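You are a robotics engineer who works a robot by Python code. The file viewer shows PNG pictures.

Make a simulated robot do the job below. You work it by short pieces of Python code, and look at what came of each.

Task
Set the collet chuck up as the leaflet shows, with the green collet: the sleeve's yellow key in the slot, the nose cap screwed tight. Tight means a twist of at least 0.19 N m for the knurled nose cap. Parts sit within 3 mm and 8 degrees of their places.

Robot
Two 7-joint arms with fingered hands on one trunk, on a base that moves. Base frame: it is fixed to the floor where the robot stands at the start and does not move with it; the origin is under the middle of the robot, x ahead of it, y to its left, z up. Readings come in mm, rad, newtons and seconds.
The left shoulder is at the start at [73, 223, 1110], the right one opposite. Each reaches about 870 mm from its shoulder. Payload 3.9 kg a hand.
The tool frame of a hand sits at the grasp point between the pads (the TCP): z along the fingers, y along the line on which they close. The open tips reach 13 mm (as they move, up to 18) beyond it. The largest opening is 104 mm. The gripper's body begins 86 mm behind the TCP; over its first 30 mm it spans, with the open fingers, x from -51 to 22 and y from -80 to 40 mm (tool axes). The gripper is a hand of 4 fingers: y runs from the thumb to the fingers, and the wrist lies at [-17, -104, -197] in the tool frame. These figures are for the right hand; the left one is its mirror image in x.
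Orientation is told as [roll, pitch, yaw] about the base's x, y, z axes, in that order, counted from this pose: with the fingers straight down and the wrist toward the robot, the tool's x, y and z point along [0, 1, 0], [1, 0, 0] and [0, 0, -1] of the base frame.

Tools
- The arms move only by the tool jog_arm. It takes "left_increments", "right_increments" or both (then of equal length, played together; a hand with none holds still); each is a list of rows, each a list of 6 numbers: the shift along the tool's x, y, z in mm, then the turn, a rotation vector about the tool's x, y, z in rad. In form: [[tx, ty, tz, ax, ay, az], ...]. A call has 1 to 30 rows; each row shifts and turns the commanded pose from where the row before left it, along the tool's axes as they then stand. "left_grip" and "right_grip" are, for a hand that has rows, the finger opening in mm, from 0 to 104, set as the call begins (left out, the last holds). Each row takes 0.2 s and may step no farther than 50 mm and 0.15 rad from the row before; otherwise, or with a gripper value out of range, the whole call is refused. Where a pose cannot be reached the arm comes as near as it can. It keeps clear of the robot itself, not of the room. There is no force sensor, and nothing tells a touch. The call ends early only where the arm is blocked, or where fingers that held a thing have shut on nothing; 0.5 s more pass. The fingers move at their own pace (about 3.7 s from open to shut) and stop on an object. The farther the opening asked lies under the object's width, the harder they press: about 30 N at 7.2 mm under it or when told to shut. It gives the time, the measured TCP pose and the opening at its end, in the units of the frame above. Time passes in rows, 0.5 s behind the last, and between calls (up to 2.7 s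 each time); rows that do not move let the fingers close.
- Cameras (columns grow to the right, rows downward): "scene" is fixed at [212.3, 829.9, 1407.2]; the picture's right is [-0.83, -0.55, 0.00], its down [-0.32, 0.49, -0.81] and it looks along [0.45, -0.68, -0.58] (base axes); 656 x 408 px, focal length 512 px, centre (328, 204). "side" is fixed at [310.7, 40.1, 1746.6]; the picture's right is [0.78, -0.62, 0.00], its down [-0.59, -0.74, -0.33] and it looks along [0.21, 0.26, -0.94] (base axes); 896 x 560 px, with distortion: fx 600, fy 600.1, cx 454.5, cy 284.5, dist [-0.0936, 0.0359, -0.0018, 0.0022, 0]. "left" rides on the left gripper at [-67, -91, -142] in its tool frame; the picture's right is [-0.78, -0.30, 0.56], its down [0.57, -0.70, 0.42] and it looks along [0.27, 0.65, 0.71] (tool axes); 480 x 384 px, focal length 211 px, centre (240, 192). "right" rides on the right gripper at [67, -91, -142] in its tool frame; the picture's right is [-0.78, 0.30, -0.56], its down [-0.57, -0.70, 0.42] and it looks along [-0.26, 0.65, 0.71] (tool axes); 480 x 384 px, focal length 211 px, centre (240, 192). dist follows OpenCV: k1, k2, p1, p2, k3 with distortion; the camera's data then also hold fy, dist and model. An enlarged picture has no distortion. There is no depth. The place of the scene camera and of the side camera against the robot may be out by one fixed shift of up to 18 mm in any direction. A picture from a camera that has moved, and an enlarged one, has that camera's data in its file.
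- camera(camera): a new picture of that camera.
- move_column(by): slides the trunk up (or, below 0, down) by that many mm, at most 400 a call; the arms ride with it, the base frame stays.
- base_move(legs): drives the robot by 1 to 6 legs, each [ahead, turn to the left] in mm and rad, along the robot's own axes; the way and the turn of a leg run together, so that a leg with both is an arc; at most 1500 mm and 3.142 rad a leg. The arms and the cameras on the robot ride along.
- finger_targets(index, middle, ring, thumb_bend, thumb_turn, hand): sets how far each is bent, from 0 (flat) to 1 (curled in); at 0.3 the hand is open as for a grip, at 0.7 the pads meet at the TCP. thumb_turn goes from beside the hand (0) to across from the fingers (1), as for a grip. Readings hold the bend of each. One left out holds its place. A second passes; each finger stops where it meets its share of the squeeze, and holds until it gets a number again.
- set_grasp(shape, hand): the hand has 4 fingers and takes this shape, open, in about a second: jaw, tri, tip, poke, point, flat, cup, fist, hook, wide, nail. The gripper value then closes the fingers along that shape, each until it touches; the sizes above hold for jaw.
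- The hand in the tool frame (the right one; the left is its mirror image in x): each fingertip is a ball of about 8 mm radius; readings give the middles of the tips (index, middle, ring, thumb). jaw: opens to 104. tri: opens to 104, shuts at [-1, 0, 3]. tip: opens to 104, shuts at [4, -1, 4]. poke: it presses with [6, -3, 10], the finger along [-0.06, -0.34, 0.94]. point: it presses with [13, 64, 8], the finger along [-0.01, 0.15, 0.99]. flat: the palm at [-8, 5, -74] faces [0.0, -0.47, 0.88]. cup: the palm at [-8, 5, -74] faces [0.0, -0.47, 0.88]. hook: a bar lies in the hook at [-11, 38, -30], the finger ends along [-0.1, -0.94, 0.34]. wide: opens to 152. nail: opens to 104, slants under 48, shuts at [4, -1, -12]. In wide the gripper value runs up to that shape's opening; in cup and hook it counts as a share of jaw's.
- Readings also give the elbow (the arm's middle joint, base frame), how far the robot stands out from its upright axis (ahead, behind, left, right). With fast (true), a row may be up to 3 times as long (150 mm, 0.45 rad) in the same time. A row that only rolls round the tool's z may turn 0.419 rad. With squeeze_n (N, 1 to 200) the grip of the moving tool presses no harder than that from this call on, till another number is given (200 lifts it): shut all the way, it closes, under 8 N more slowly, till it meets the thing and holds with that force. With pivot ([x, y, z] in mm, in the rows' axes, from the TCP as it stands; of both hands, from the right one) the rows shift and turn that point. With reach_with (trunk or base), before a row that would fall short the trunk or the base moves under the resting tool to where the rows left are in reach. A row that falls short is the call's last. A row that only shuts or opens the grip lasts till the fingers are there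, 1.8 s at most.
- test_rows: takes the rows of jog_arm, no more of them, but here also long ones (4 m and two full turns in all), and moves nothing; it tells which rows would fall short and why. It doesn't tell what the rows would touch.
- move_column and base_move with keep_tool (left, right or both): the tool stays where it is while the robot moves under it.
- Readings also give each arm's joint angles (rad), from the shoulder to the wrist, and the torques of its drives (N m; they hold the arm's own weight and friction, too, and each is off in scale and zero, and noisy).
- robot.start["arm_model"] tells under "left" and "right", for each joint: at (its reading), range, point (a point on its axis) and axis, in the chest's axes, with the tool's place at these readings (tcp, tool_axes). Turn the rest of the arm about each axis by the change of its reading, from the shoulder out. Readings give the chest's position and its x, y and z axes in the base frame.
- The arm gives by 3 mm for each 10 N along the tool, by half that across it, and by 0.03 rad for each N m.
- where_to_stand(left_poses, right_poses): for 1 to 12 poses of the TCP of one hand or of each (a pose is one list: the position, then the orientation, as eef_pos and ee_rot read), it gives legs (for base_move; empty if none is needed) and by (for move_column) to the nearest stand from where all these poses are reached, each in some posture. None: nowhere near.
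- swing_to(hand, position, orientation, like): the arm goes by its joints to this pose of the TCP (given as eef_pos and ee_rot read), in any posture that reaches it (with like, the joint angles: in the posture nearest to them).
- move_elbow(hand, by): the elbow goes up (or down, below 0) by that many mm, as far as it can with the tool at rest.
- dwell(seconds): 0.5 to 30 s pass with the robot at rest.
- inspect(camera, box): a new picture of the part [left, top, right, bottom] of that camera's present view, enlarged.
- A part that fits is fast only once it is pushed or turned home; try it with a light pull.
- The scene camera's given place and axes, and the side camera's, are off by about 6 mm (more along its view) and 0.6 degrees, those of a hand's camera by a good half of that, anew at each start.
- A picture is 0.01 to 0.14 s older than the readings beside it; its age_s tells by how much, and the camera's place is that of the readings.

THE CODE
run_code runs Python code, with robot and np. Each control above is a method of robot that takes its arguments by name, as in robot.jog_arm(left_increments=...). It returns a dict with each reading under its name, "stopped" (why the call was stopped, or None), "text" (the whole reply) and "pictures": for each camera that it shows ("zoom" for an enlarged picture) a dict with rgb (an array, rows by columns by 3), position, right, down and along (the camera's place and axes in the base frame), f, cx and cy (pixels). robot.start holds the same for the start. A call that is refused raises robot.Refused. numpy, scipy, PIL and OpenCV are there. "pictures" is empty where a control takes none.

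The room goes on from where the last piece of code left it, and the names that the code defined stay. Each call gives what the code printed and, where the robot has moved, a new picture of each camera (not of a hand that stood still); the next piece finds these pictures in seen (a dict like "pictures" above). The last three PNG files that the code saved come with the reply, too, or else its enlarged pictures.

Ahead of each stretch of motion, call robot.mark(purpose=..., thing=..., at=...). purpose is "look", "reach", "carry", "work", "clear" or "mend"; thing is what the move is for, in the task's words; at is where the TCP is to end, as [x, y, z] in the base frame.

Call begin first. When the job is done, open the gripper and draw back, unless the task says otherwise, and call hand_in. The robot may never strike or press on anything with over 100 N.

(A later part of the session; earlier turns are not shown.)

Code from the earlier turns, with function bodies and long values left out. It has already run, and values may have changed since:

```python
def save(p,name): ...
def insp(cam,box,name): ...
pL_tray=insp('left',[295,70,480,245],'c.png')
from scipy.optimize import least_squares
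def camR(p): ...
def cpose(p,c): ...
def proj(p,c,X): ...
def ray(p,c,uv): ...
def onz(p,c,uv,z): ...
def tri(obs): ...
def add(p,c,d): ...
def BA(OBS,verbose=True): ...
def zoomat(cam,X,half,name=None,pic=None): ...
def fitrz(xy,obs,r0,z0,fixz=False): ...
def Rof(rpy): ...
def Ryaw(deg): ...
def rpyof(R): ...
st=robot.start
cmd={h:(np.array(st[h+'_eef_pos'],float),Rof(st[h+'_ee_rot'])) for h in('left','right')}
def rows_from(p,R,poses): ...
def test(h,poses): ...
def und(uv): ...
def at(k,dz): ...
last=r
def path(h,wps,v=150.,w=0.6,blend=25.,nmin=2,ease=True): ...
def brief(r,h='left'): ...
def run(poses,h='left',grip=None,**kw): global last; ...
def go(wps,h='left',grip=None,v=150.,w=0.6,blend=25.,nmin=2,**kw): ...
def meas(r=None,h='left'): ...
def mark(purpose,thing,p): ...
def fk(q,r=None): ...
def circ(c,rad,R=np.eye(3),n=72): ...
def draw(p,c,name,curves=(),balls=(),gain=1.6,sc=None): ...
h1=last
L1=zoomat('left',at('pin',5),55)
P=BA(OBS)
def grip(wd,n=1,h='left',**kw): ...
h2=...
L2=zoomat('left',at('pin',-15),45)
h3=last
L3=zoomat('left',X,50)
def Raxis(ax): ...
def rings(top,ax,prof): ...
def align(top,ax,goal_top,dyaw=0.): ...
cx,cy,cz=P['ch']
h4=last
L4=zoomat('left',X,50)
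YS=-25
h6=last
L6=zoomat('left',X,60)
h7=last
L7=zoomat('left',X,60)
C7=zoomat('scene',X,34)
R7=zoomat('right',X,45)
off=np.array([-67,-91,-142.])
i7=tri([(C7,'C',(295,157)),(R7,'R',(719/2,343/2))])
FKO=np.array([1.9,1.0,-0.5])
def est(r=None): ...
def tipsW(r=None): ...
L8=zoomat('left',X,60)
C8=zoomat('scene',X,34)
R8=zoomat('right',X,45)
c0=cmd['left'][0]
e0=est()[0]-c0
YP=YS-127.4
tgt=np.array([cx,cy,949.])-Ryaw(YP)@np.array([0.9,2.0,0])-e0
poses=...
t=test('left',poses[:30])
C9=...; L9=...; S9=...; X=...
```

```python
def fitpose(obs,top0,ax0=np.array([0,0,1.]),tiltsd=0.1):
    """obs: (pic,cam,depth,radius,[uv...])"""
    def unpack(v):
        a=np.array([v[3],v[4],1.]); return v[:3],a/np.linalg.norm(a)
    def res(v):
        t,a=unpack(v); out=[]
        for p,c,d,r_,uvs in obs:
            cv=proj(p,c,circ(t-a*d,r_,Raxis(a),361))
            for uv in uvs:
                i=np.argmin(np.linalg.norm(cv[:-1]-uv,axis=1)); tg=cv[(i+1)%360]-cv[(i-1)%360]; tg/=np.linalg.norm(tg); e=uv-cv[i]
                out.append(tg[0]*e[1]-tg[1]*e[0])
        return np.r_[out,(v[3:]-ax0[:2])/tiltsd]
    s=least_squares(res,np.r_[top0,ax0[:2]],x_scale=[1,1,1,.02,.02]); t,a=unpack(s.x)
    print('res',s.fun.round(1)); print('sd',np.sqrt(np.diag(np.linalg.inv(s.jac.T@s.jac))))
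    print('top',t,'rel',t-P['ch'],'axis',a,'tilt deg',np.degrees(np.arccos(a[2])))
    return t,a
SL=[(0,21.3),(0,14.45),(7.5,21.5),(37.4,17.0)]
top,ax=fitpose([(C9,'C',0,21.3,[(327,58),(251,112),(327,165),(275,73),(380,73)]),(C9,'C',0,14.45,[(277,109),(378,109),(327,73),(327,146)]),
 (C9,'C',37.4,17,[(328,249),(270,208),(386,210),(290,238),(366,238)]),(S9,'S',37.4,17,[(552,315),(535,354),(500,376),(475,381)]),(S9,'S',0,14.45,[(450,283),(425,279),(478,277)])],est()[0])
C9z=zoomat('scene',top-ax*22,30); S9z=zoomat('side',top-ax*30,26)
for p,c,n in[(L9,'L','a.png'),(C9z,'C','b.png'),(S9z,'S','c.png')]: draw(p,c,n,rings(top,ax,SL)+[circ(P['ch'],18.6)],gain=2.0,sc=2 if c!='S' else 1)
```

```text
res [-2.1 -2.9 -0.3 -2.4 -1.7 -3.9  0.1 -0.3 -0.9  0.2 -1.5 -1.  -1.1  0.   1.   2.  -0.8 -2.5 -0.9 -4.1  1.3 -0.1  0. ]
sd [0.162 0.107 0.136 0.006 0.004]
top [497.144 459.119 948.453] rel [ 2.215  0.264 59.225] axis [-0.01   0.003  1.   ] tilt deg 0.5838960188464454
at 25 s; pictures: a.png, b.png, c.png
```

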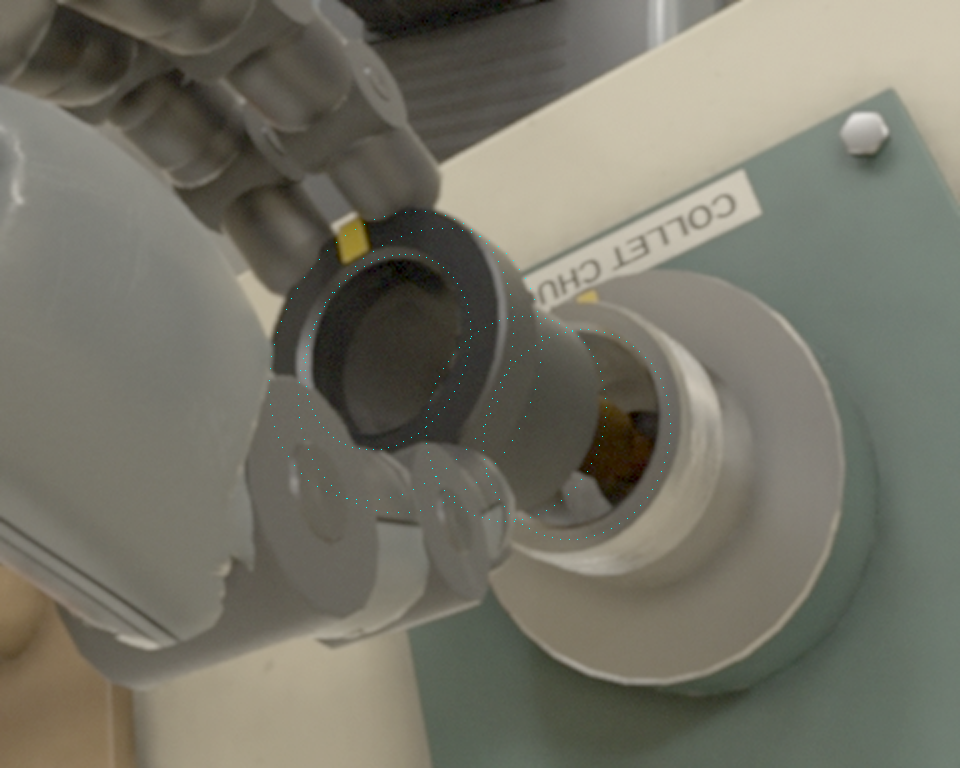

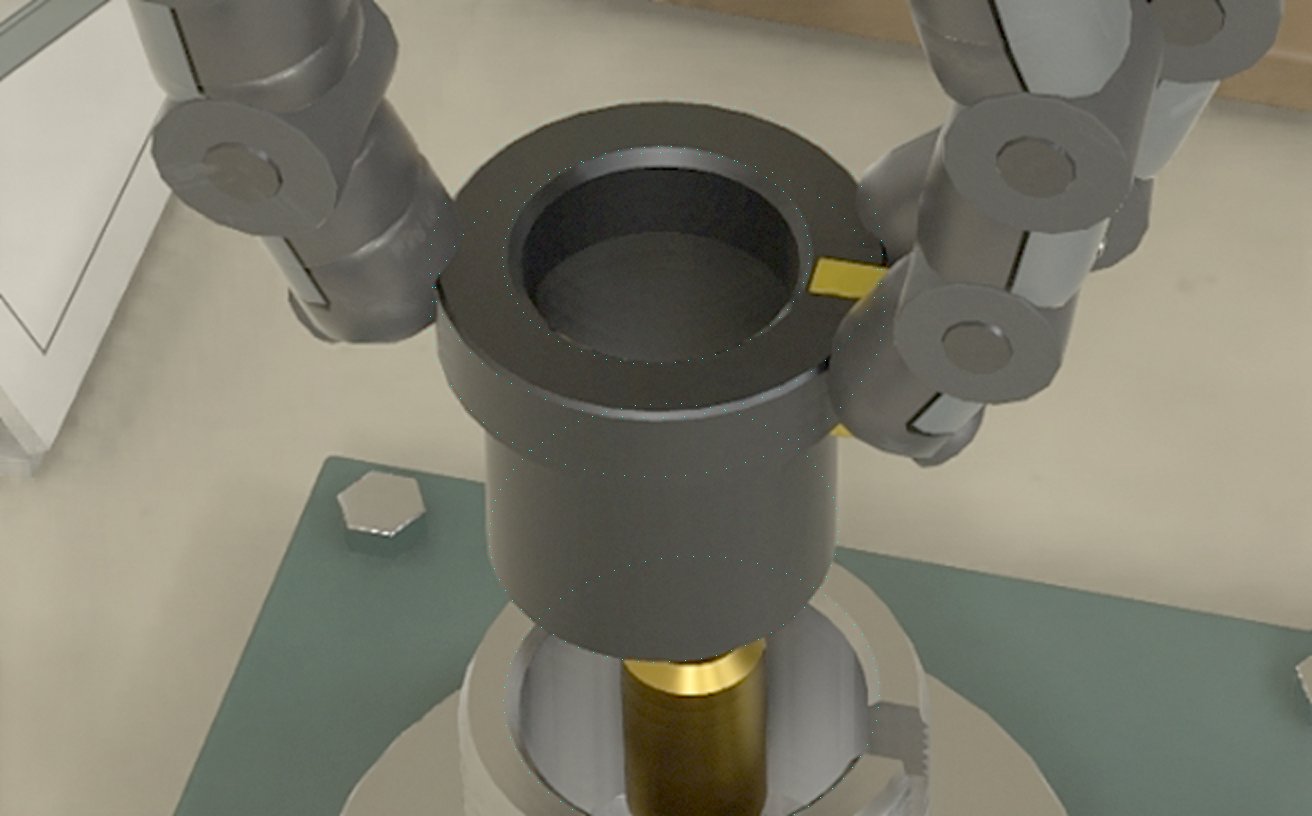

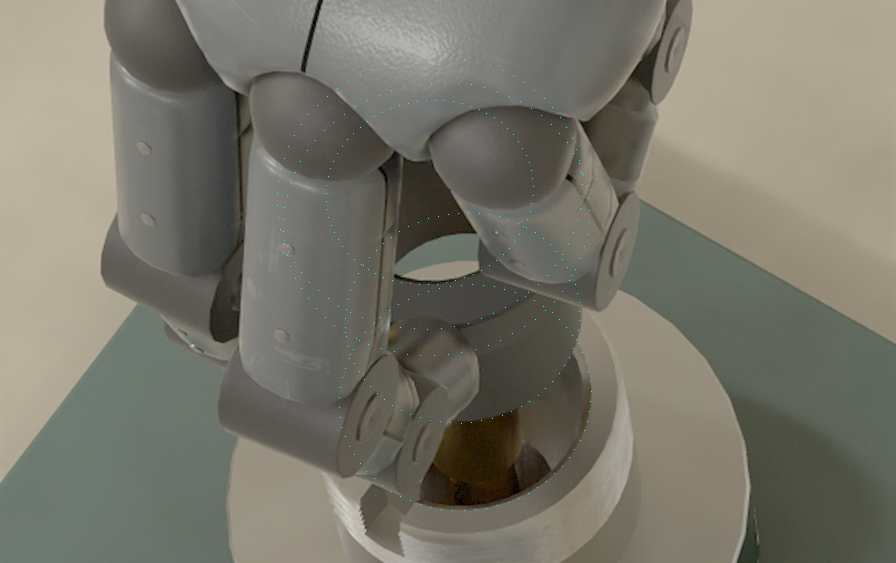

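```python
k=np.array([onz(C9z,'C',np.array(uv)/2,top[2]) for uv in [(818,258),(808,292),(887,268),(860,299)]])-top
print(k); d=(k[0]+k[1])/2; ka=np.degrees(np.arctan2(d[1],d[0])); print('key',ka)
k2=np.array([onz(L9,'L',np.array(uv)/2,top[2]) for uv in [(343,264),(369,250),(360,219),(336,232)]])-onz(L9,'L',(388/2,350/2),top[2]); d=k2.mean(0); print(np.degrees(np.arctan2(d[1],d[0])))
dy=float(np.clip(-160.3-ka,-4,4)); print(dy)
a=align(top,ax,[cx,cy,940],dy); b=align(top,ax,[cx,cy,929.3],dy)
print(test('left',[a,b,align(top,ax,[cx,cy,897],dy)]))
```

```text
[[-13.252  -7.738   0.   ]
 [-14.99   -3.472   0.   ]
 [-19.425 -10.167  -0.   ]
 [-19.576  -5.357  -0.   ]]
key -158.34933171245999
-153.18542762635568
-1.9506682875400259
every row is in reach
left fingertips at the last pose, as now bent (base frame): [[467.0, 456.0, 893.0], [475.0, 438.0, 893.0], [511.0, 434.0, 962.0], [516.0, 470.0, 894.0]]
at 25 s; pictures: scene, side
```

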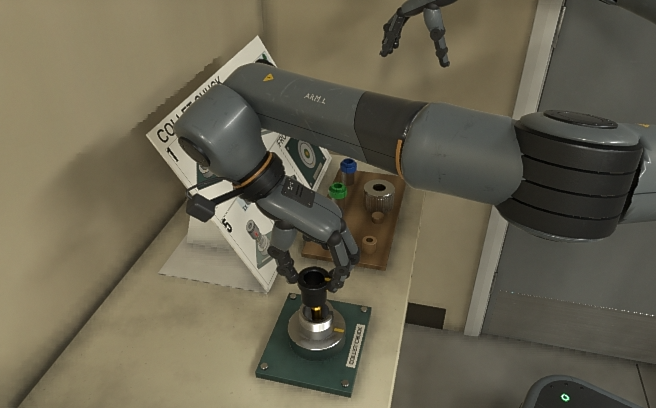

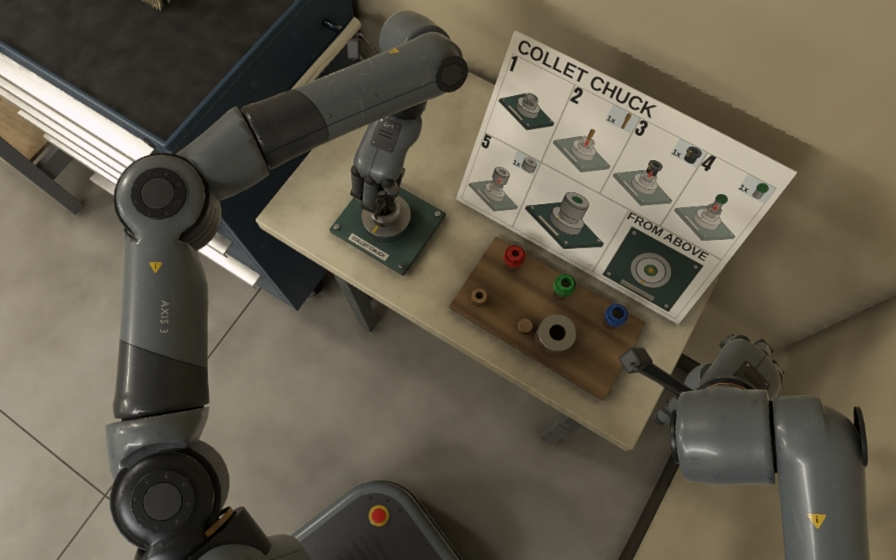

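```python
mark('carry','sleeve',align(top,ax,[cx,cy,897],dy)[0])
r=go([a,b],v=28,blend=4); h10=last; print(est()[0])
top=np.array([cx,cy,929.3]); ax=np.array([0,0,1.])
L10=zoomat('left',top-ax*22,56); C10=zoomat('scene',top-ax*22,30); S10=zoomat('side',top-ax*30,22)
for p,c,n in[(L10,'L','a.png'),(C10,'C','b.png'),(S10,'S','c.png')]: draw(p,c,n,rings(top,ax,SL)+[circ(P['ch'],18.6)],gain=2.0,sc=2 if c!='S' else 1)
```

```text
t 26.6 stopped None pos [493.9, 460.9, 928.9] cmd [492.5 461.  929.6] rot [-0.006, -0.004, -2.693] cmdrot [-0.007 -0.007 -2.694] w 36.6
 tips [[-9.5, 25.9, 4.0], [11.8, 26.4, 4.4], [30.1, -4.2, -64.6], [0.2, -24.8, 2.8]] bend [0.56, 0.56, 1.0, 0.56, 1.0]
 q [1.443, 1.382, -1.513, 1.262, 2.204, -1.988, -2.482] tau [15.62, 5.87, 8.2, -1.24, -0.41, -0.54, 0.1] elbow [251.2, 453.4, 1179.7] chest [-1.1, -1.2, 1109.5]
[494.404 458.82  927.53 ]
at 27 s; pictures: scene, left, side, a.png, b.png, c.png
```

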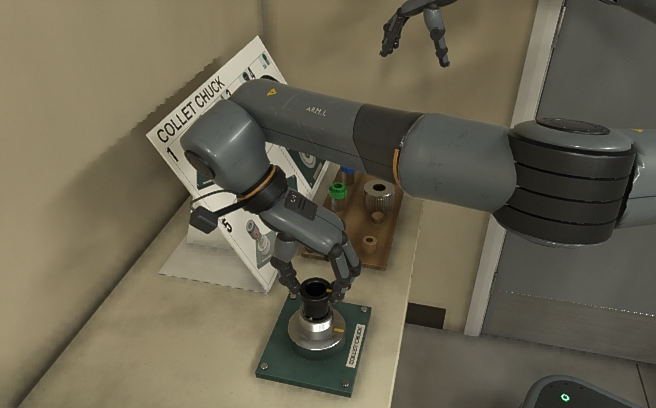

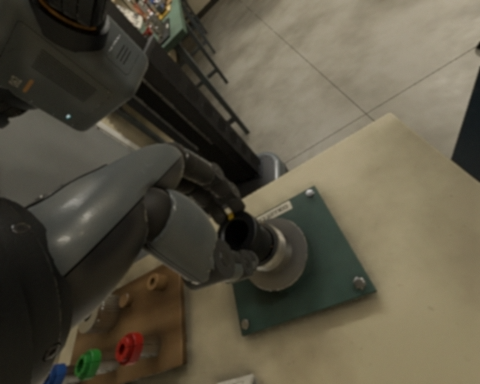

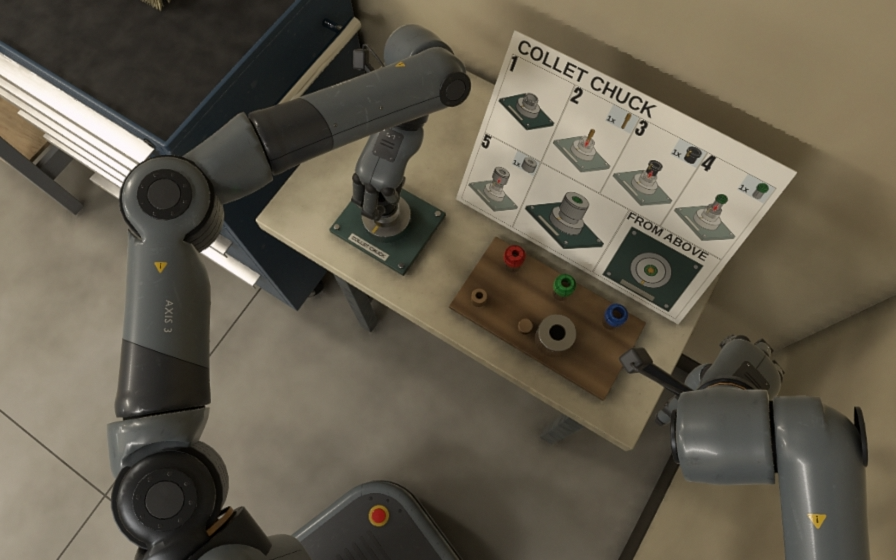

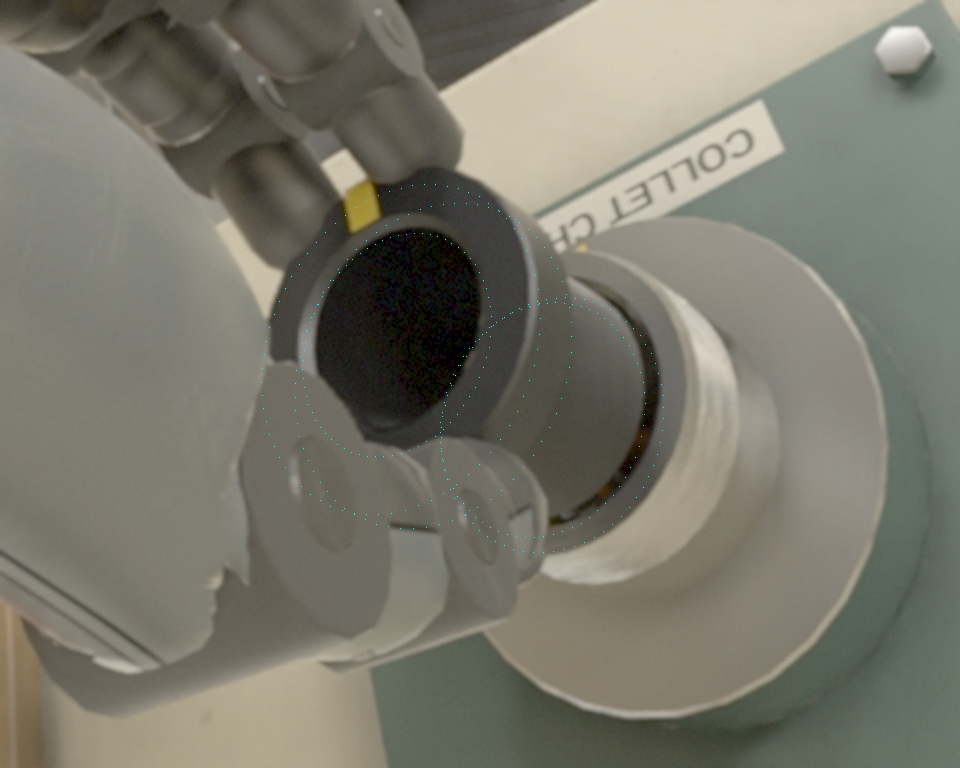

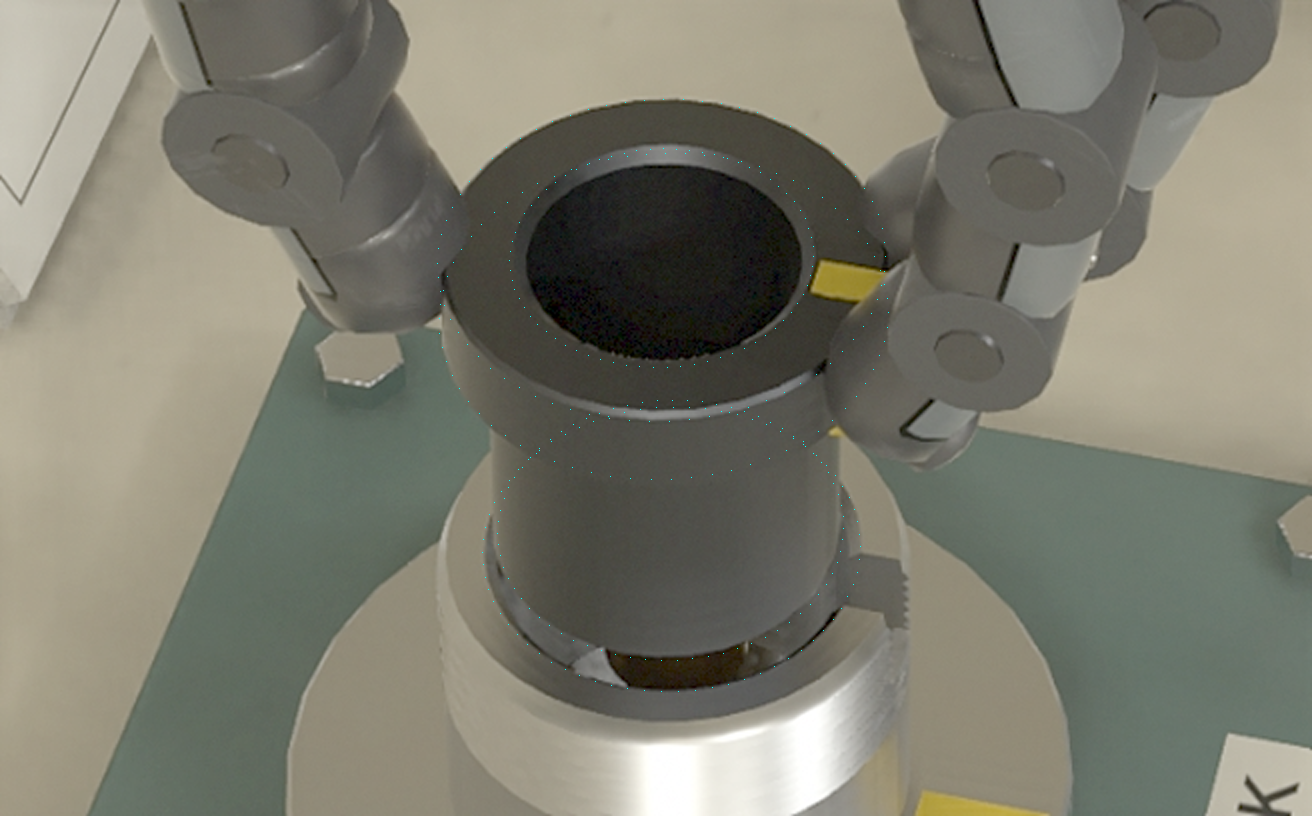

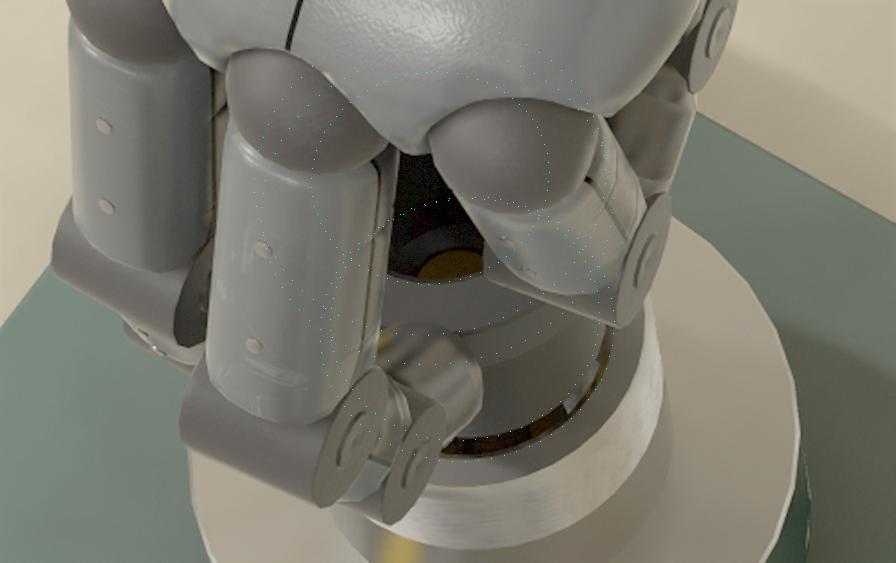

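```python
k=np.array([onz(C10,'C',np.array(uv)/2,top[2]) for uv in [(820,260),(811,294)]])-top; d=k.mean(0); print('key',np.degrees(np.arctan2(d[1],d[0])))
r=go([align(top,ax,[cx,cy,899.2])],v=22); h11=last; print(est()[0])
top=np.array([cx,cy,899.2])
L11=zoomat('left',top-ax*10,56); C11=zoomat('scene',top-ax*10,30); S11=zoomat('side',top-ax*10,22)
for p,c,n in[(L11,'L','a.png'),(C11,'C','b.png'),(S11,'S','c.png')]: draw(p,c,n,rings(top,ax,SL[:3]),gain=2.0,sc=2 if c!='S' else 1)
```

```text
key -157.81066149673376
t 28.6 stopped None pos [494.3, 460.2, 899.8] cmd [492.5 461.  899.5] rot [-0.006, -0.004, -2.693] cmdrot [-0.007 -0.007 -2.694] w 35.5
 tips [[-9.5, 25.9, 4.0], [11.3, 25.9, 3.2], [30.1, -4.2, -64.6], [1.4, -25.4, 2.8]] bend [0.56, 0.57, 1.0, 0.58, 1.0]
 q [1.391, 1.363, -1.513, 1.255, 2.185, -1.939, -2.505] tau [14.7, 5.01, 7.66, -1.86, -0.55, -0.27, 0.03] elbow [254.2, 453.3, 1166.4] chest [-1.5, -1.3, 1109.6]
[494.019 460.29  899.767]
at 29 s; pictures: scene, left, side, a.png, b.png, c.png
```

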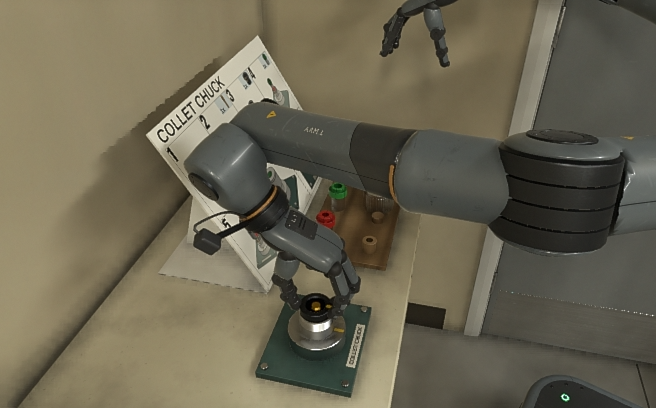

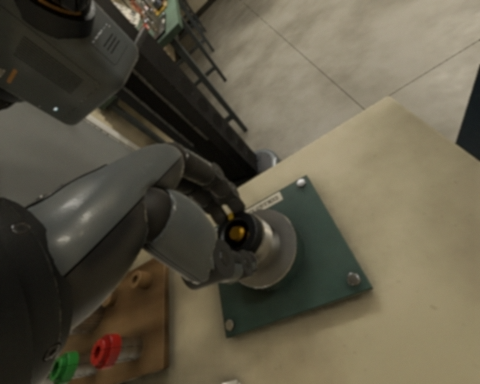

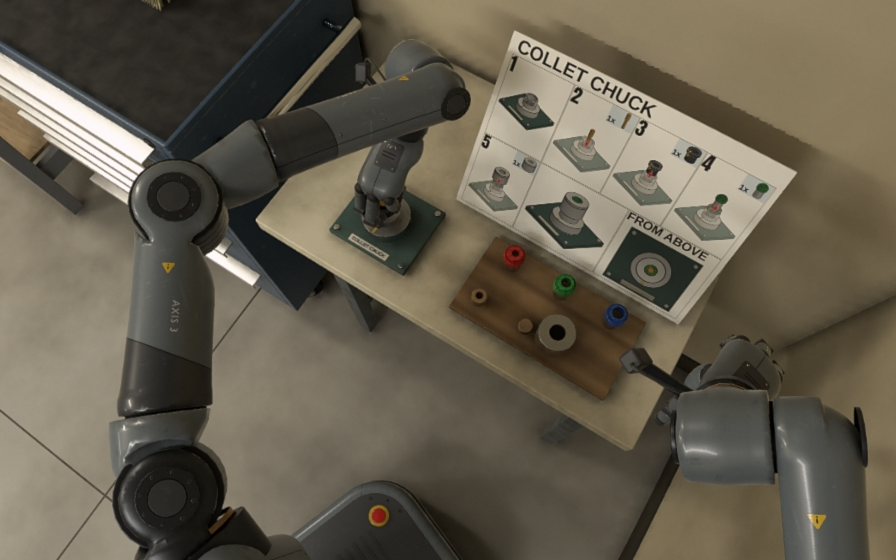

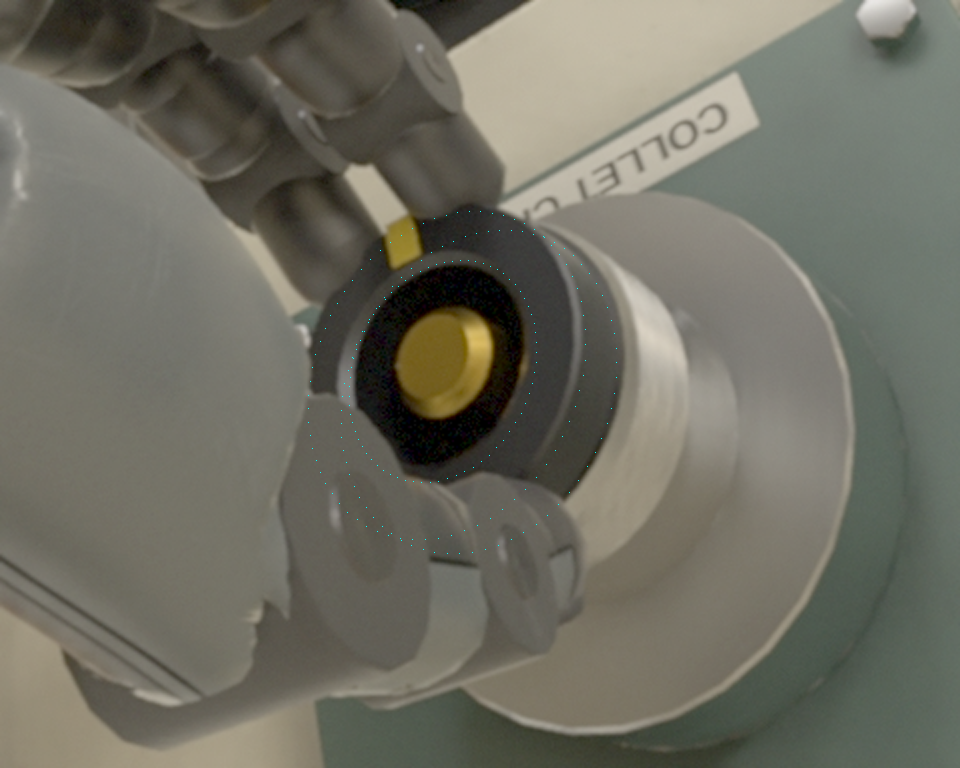

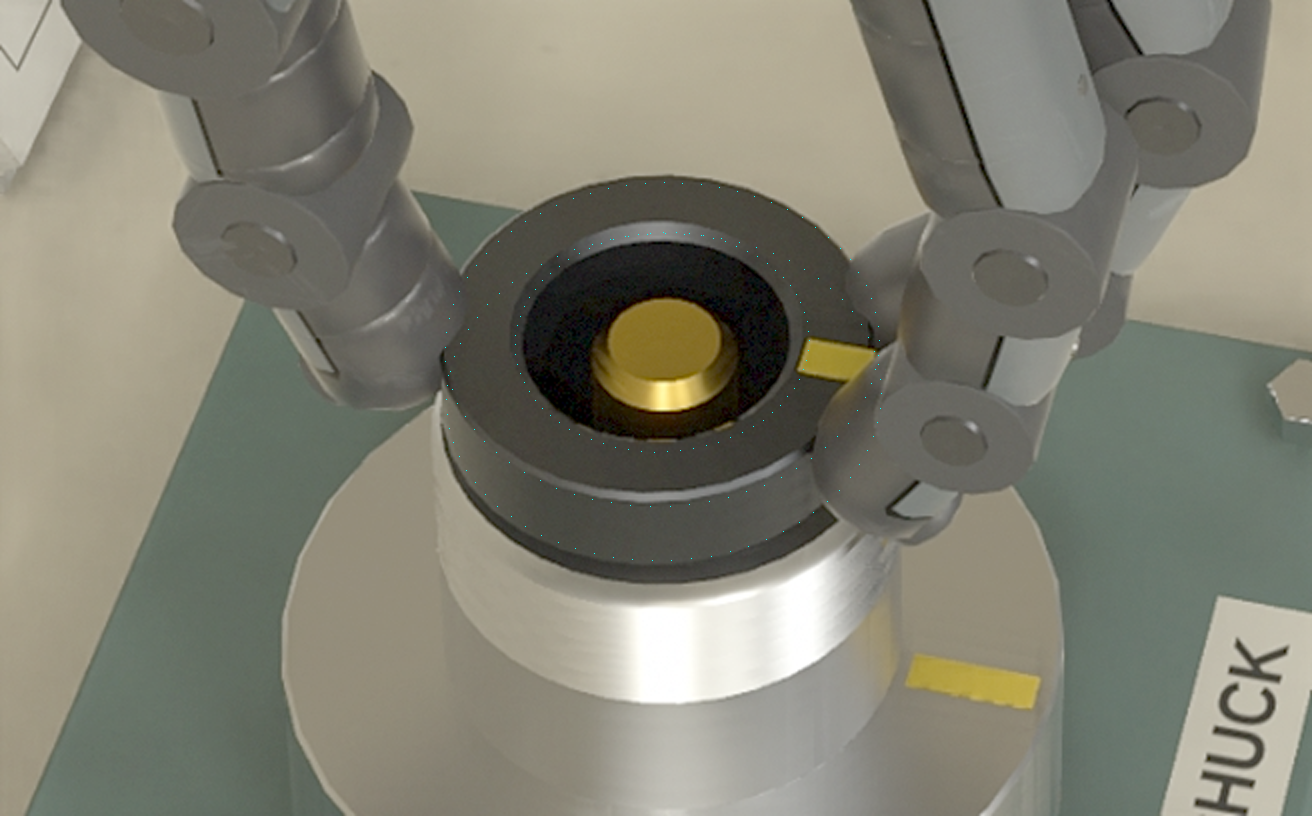

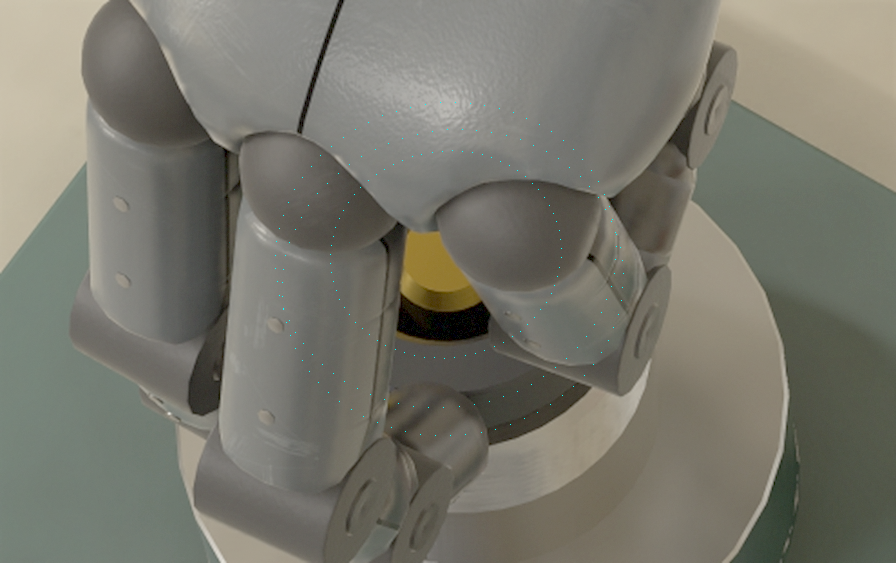

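```python
mark('clear','sleeve',cmd['left'][0])
r=grip(50); h12=last
top=np.array([cx,cy,896.8])
L12=zoomat('left',top-ax*10,56); C12=zoomat('scene',top-ax*10,30); S12=zoomat('side',top-ax*10,22)
for p,c,n in[(C12,'C','b.png'),(S12,'S','c.png')]: draw(p,c,n,rings(top,ax,SL[:3]),gain=2.0,sc=2 if c!='S' else 1)
```

```text
t 29.9 stopped None pos [495.0, 460.5, 898.0] cmd [492.5 461.  899.5] rot [-0.006, -0.004, -2.693] cmdrot [-0.007 -0.007 -2.694] w 50.5
 tips [[-9.8, 33.3, 4.7], [11.0, 32.8, 4.7], [29.7, -7.0, -54.1], [0.0, -33.8, 3.0]] bend [0.51, 0.5, 0.96, 0.51, 1.0]
 q [1.389, 1.361, -1.513, 1.255, 2.185, -1.936, -2.505] tau [15.04, 5.86, 7.27, -1.46, -0.4, -0.53, 0.1] elbow [254.2, 453.3, 1166.4] chest [-1.3, -1.3, 1109.5]
at 30 s; pictures: scene, left, side, b.png, c.png
```

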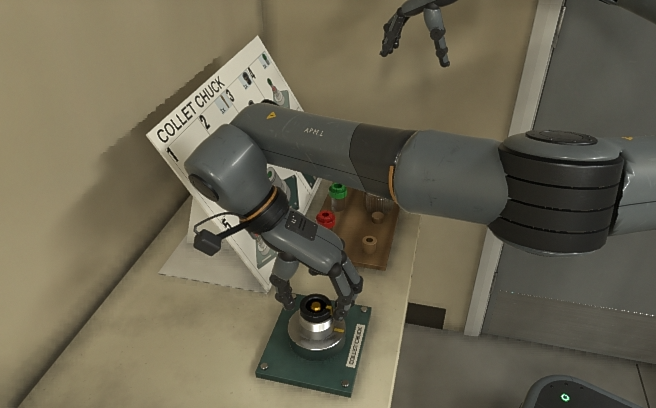

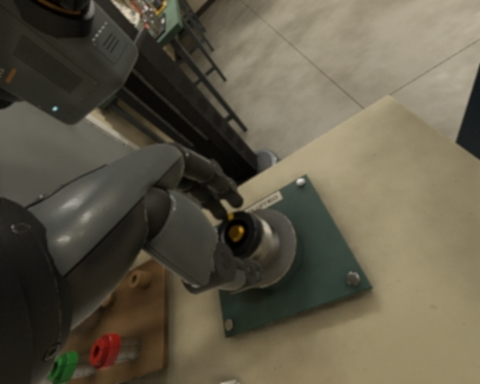

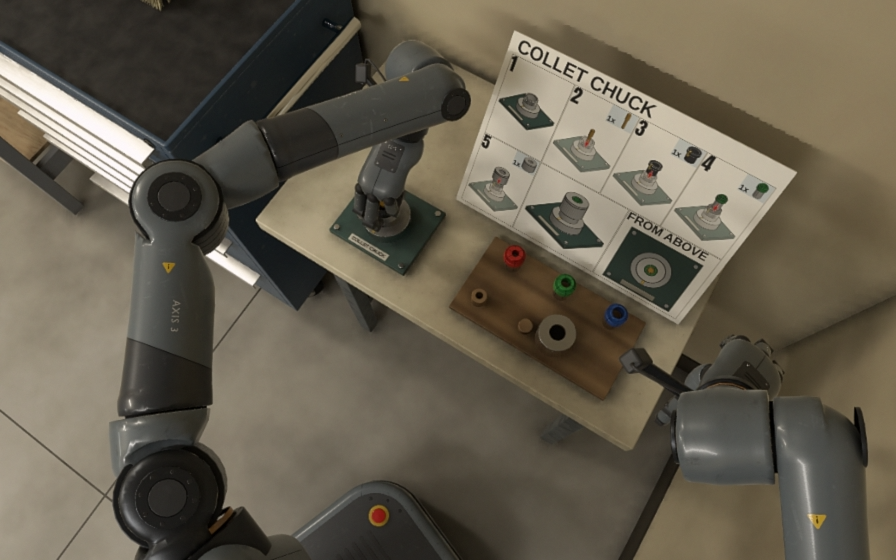

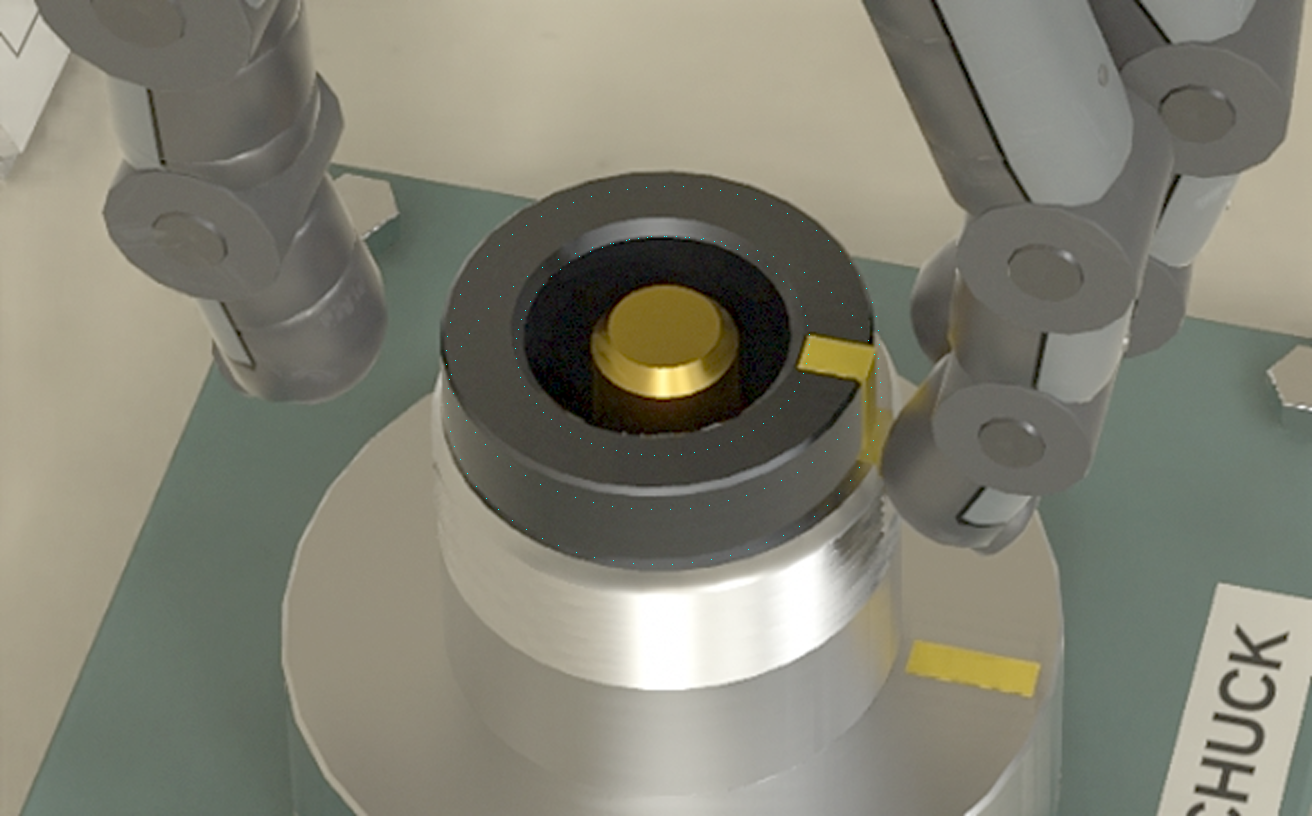

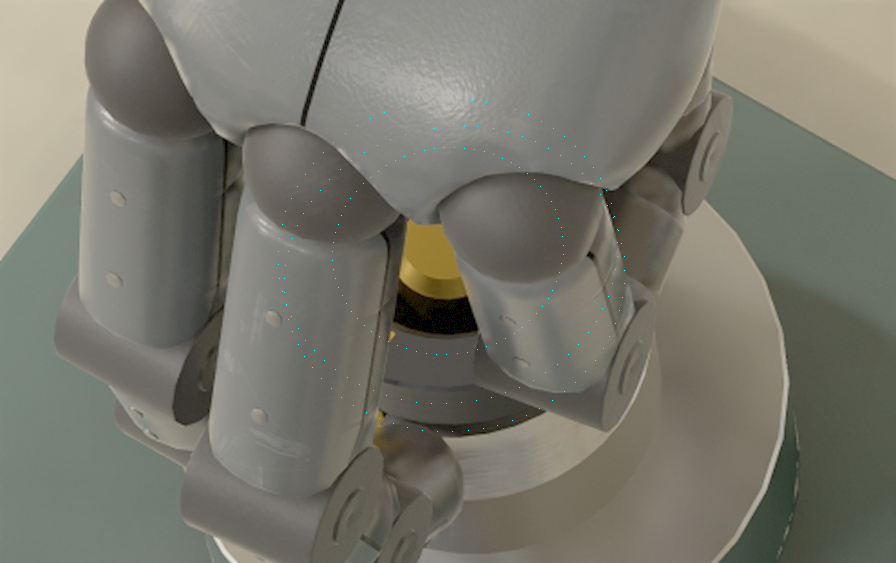

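```python
YG=0
gG=P['green']-Ryaw(YG)@np.array([0.9,1.8,0]); gG[2]=875.6
mark('reach','green collet',gG)
c0,Rc=cmd['left']
eG=np.array([1.5,-0.3,0.3])
poses=path('left',[(c0+[0,0,36],Rc),(c0+[14,-28,44],Ryaw(-140)),(gG-eG+[-8,16,60],Ryaw(YG-4)),(gG-eG+[0,0,34],Ryaw(YG))],v=140,w=0.73,blend=20)
t=test('left',poses[:30]); print(len(poses),t)
if t.startswith('every'):
    r=run(poses,grip=46); h13=last; print(est()[0],gG)
    X=at('green',5)
    L13=zoomat('left',X,60); C13=zoomat('scene',X,34); S13=zoomat('side',X,36)
    for p,c,n in[(C13,'C','b.png'),(S13,'S','c.png')]:
        draw(p,c,n,[circ(P['green'],8),circ(at('green',-7.7),17)],tipsW()[[0,1,3]])
    Sc=zoomat('side',at('ch',0),22); draw(Sc,'S','a.png',[circ([cx,cy,898.4],14.45)],gain=2.0)
```

```text
23 every row is in reach
left fingertips at the last pose, as now bent (base frame): [[667.0, 172.0, 905.0], [667.0, 193.0, 905.0], [627.0, 212.0, 964.0], [600.0, 182.0, 906.0]]
t 35.0 stopped None pos [634.7, 185.1, 908.8] cmd [633.6 183.1 909.3] rot [-0.001, 0.003, -0.001] cmdrot [0. 0. 0.] w 45.1
 tips [[-10.8, 31.6, 3.1], [11.5, 30.6, 3.8], [30.1, -6.7, -54.5], [-0.3, -30.7, 3.5]] bend [0.52, 0.53, 0.95, 0.53, 1.0]
 q [1.714, 1.26, -1.873, 1.977, 1.044, -0.845, 1.354] tau [14.98, 3.37, 8.93, -1.56, -0.94, 0.33, 0.05] elbow [277.9, 421.0, 1213.8] chest [0.1, -0.5, 1108.5]
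[636.713 184.717 908.362] [635.085 182.793 875.6  ]
at 35 s; pictures: scene, left, side, b.png, c.png, a.png
```

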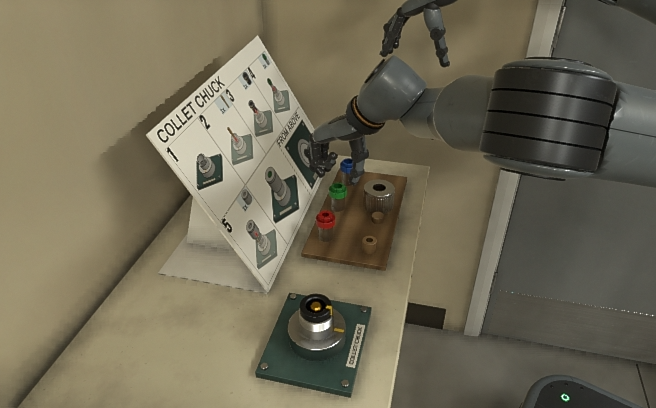

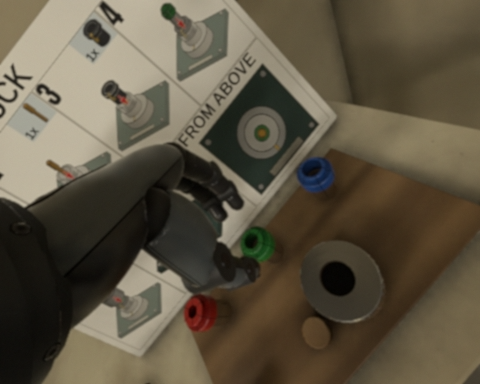

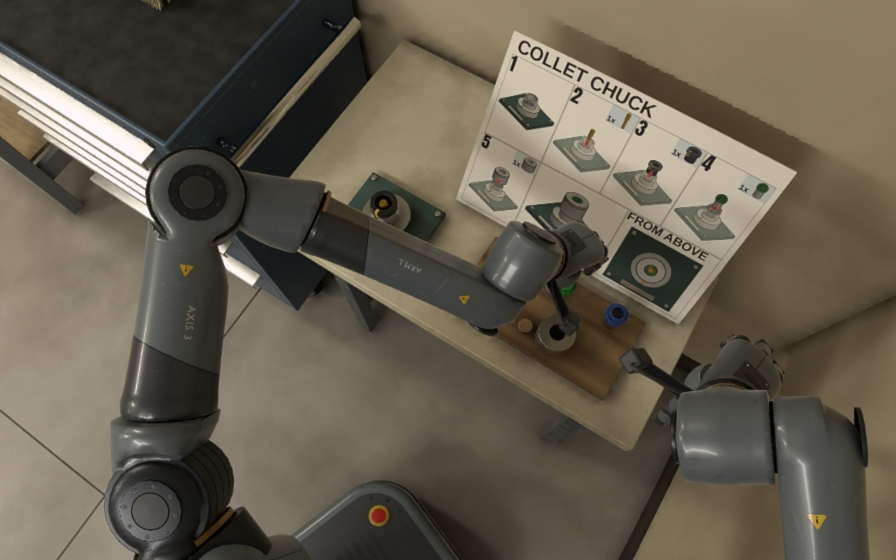

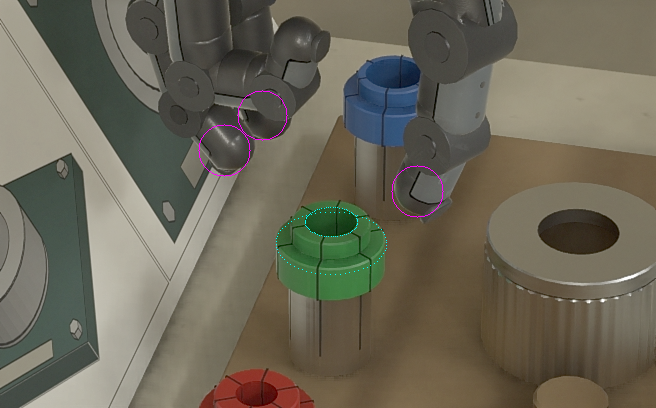

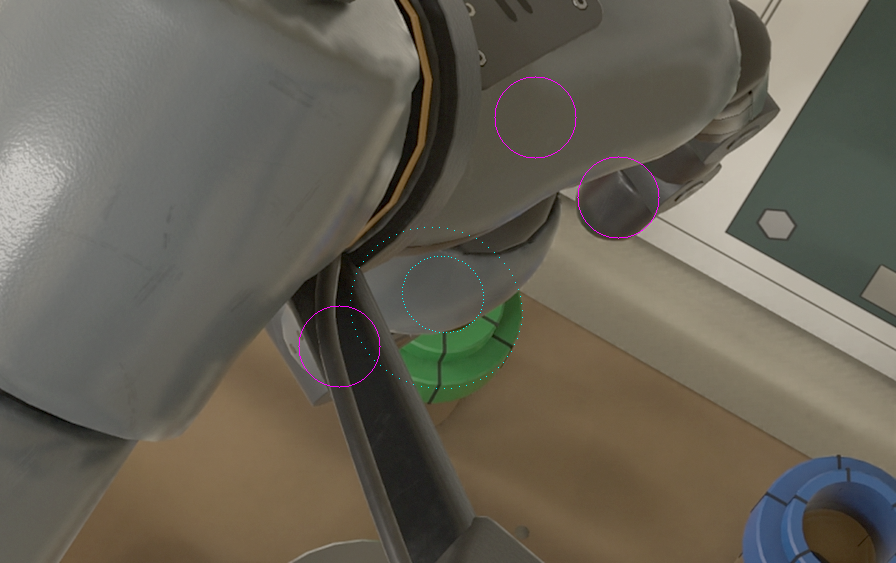

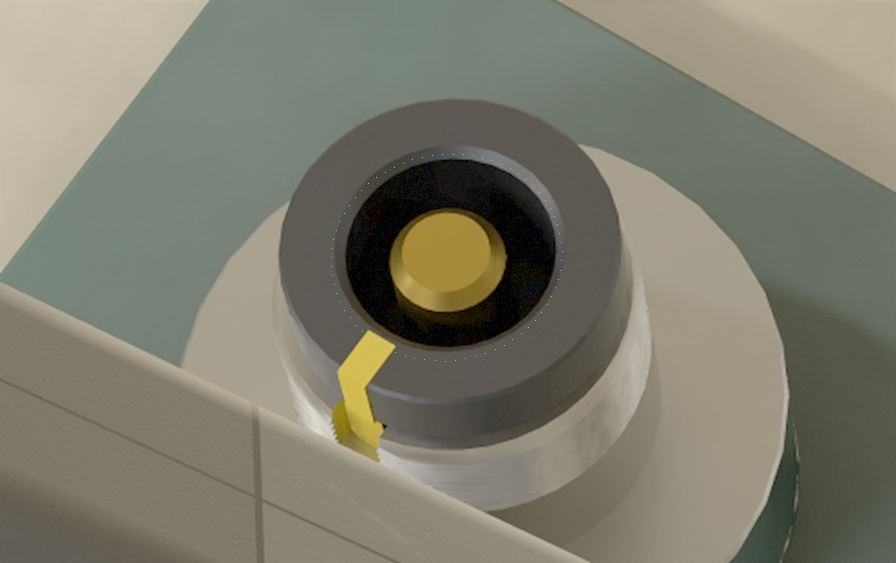

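```python
slt=tri([(Sc,'S',(451,250)),(C12,'C',(658/2,326.5/2))]); print('sleeve top',slt,slt-P['ch'])
pt=tri([(Sc,'S',(446,251)),(C12,'C',(664/2,325/2))]); print('pin top',pt,pt-P['ch'])
cmd['left']=(est()[0],cmd['left'][1])
r=go([(gG+[0,0,20],Ryaw(YG)),(gG,Ryaw(YG))],v=55,blend=8); print(est()[0]-gG)
if np.abs(est()[0]-gG).max()<1.3:
    r=grip(16,squeeze_n=12)
h14=last
X=at('green',-20)
L14=zoomat('left',X,60); C14=zoomat('scene',X,30); S14=zoomat('side',X,30)
GR=[(0,8),(0.6,12.5),(7.8,16.95),(17.6,16.9),(50.1,12.95)]
for p,c,n in[(L14,'L','a.png'),(C14,'C','b.png'),(S14,'S','c.png')]:
    draw(p,c,n,rings(P['green'],ax,GR),tipsW()[[0,1,3]])
```

```text
sleeve top [495.589 458.864 898.907] [0.66  0.009 9.679]
pin top [494.878 458.84  899.518] [-0.051 -0.016 10.29 ]
t 36.4 stopped None pos [634.1, 178.8, 874.4] cmd [635.1 182.8 875.6] rot [0.0, 0.003, -0.004] cmdrot [0. 0. 0.] w 45.1
 tips [[-10.8, 31.6, 3.1], [11.5, 30.6, 3.8], [30.1, -6.7, -54.5], [-0.3, -30.7, 3.5]] bend [0.52, 0.53, 0.95, 0.53, 1.0]
 q [1.66, 1.22, -1.906, 1.962, 0.941, -0.808, 1.436] tau [15.05, 3.32, 8.69, -1.6, -1.01, 0.23, 0.1] elbow [288.4, 416.0, 1201.8] chest [0.7, 1.2, 1109.7]
[-0.109 -1.325 -0.878]
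at 36 s; pictures: scene, left, side, a.png, b.png, c.png
```

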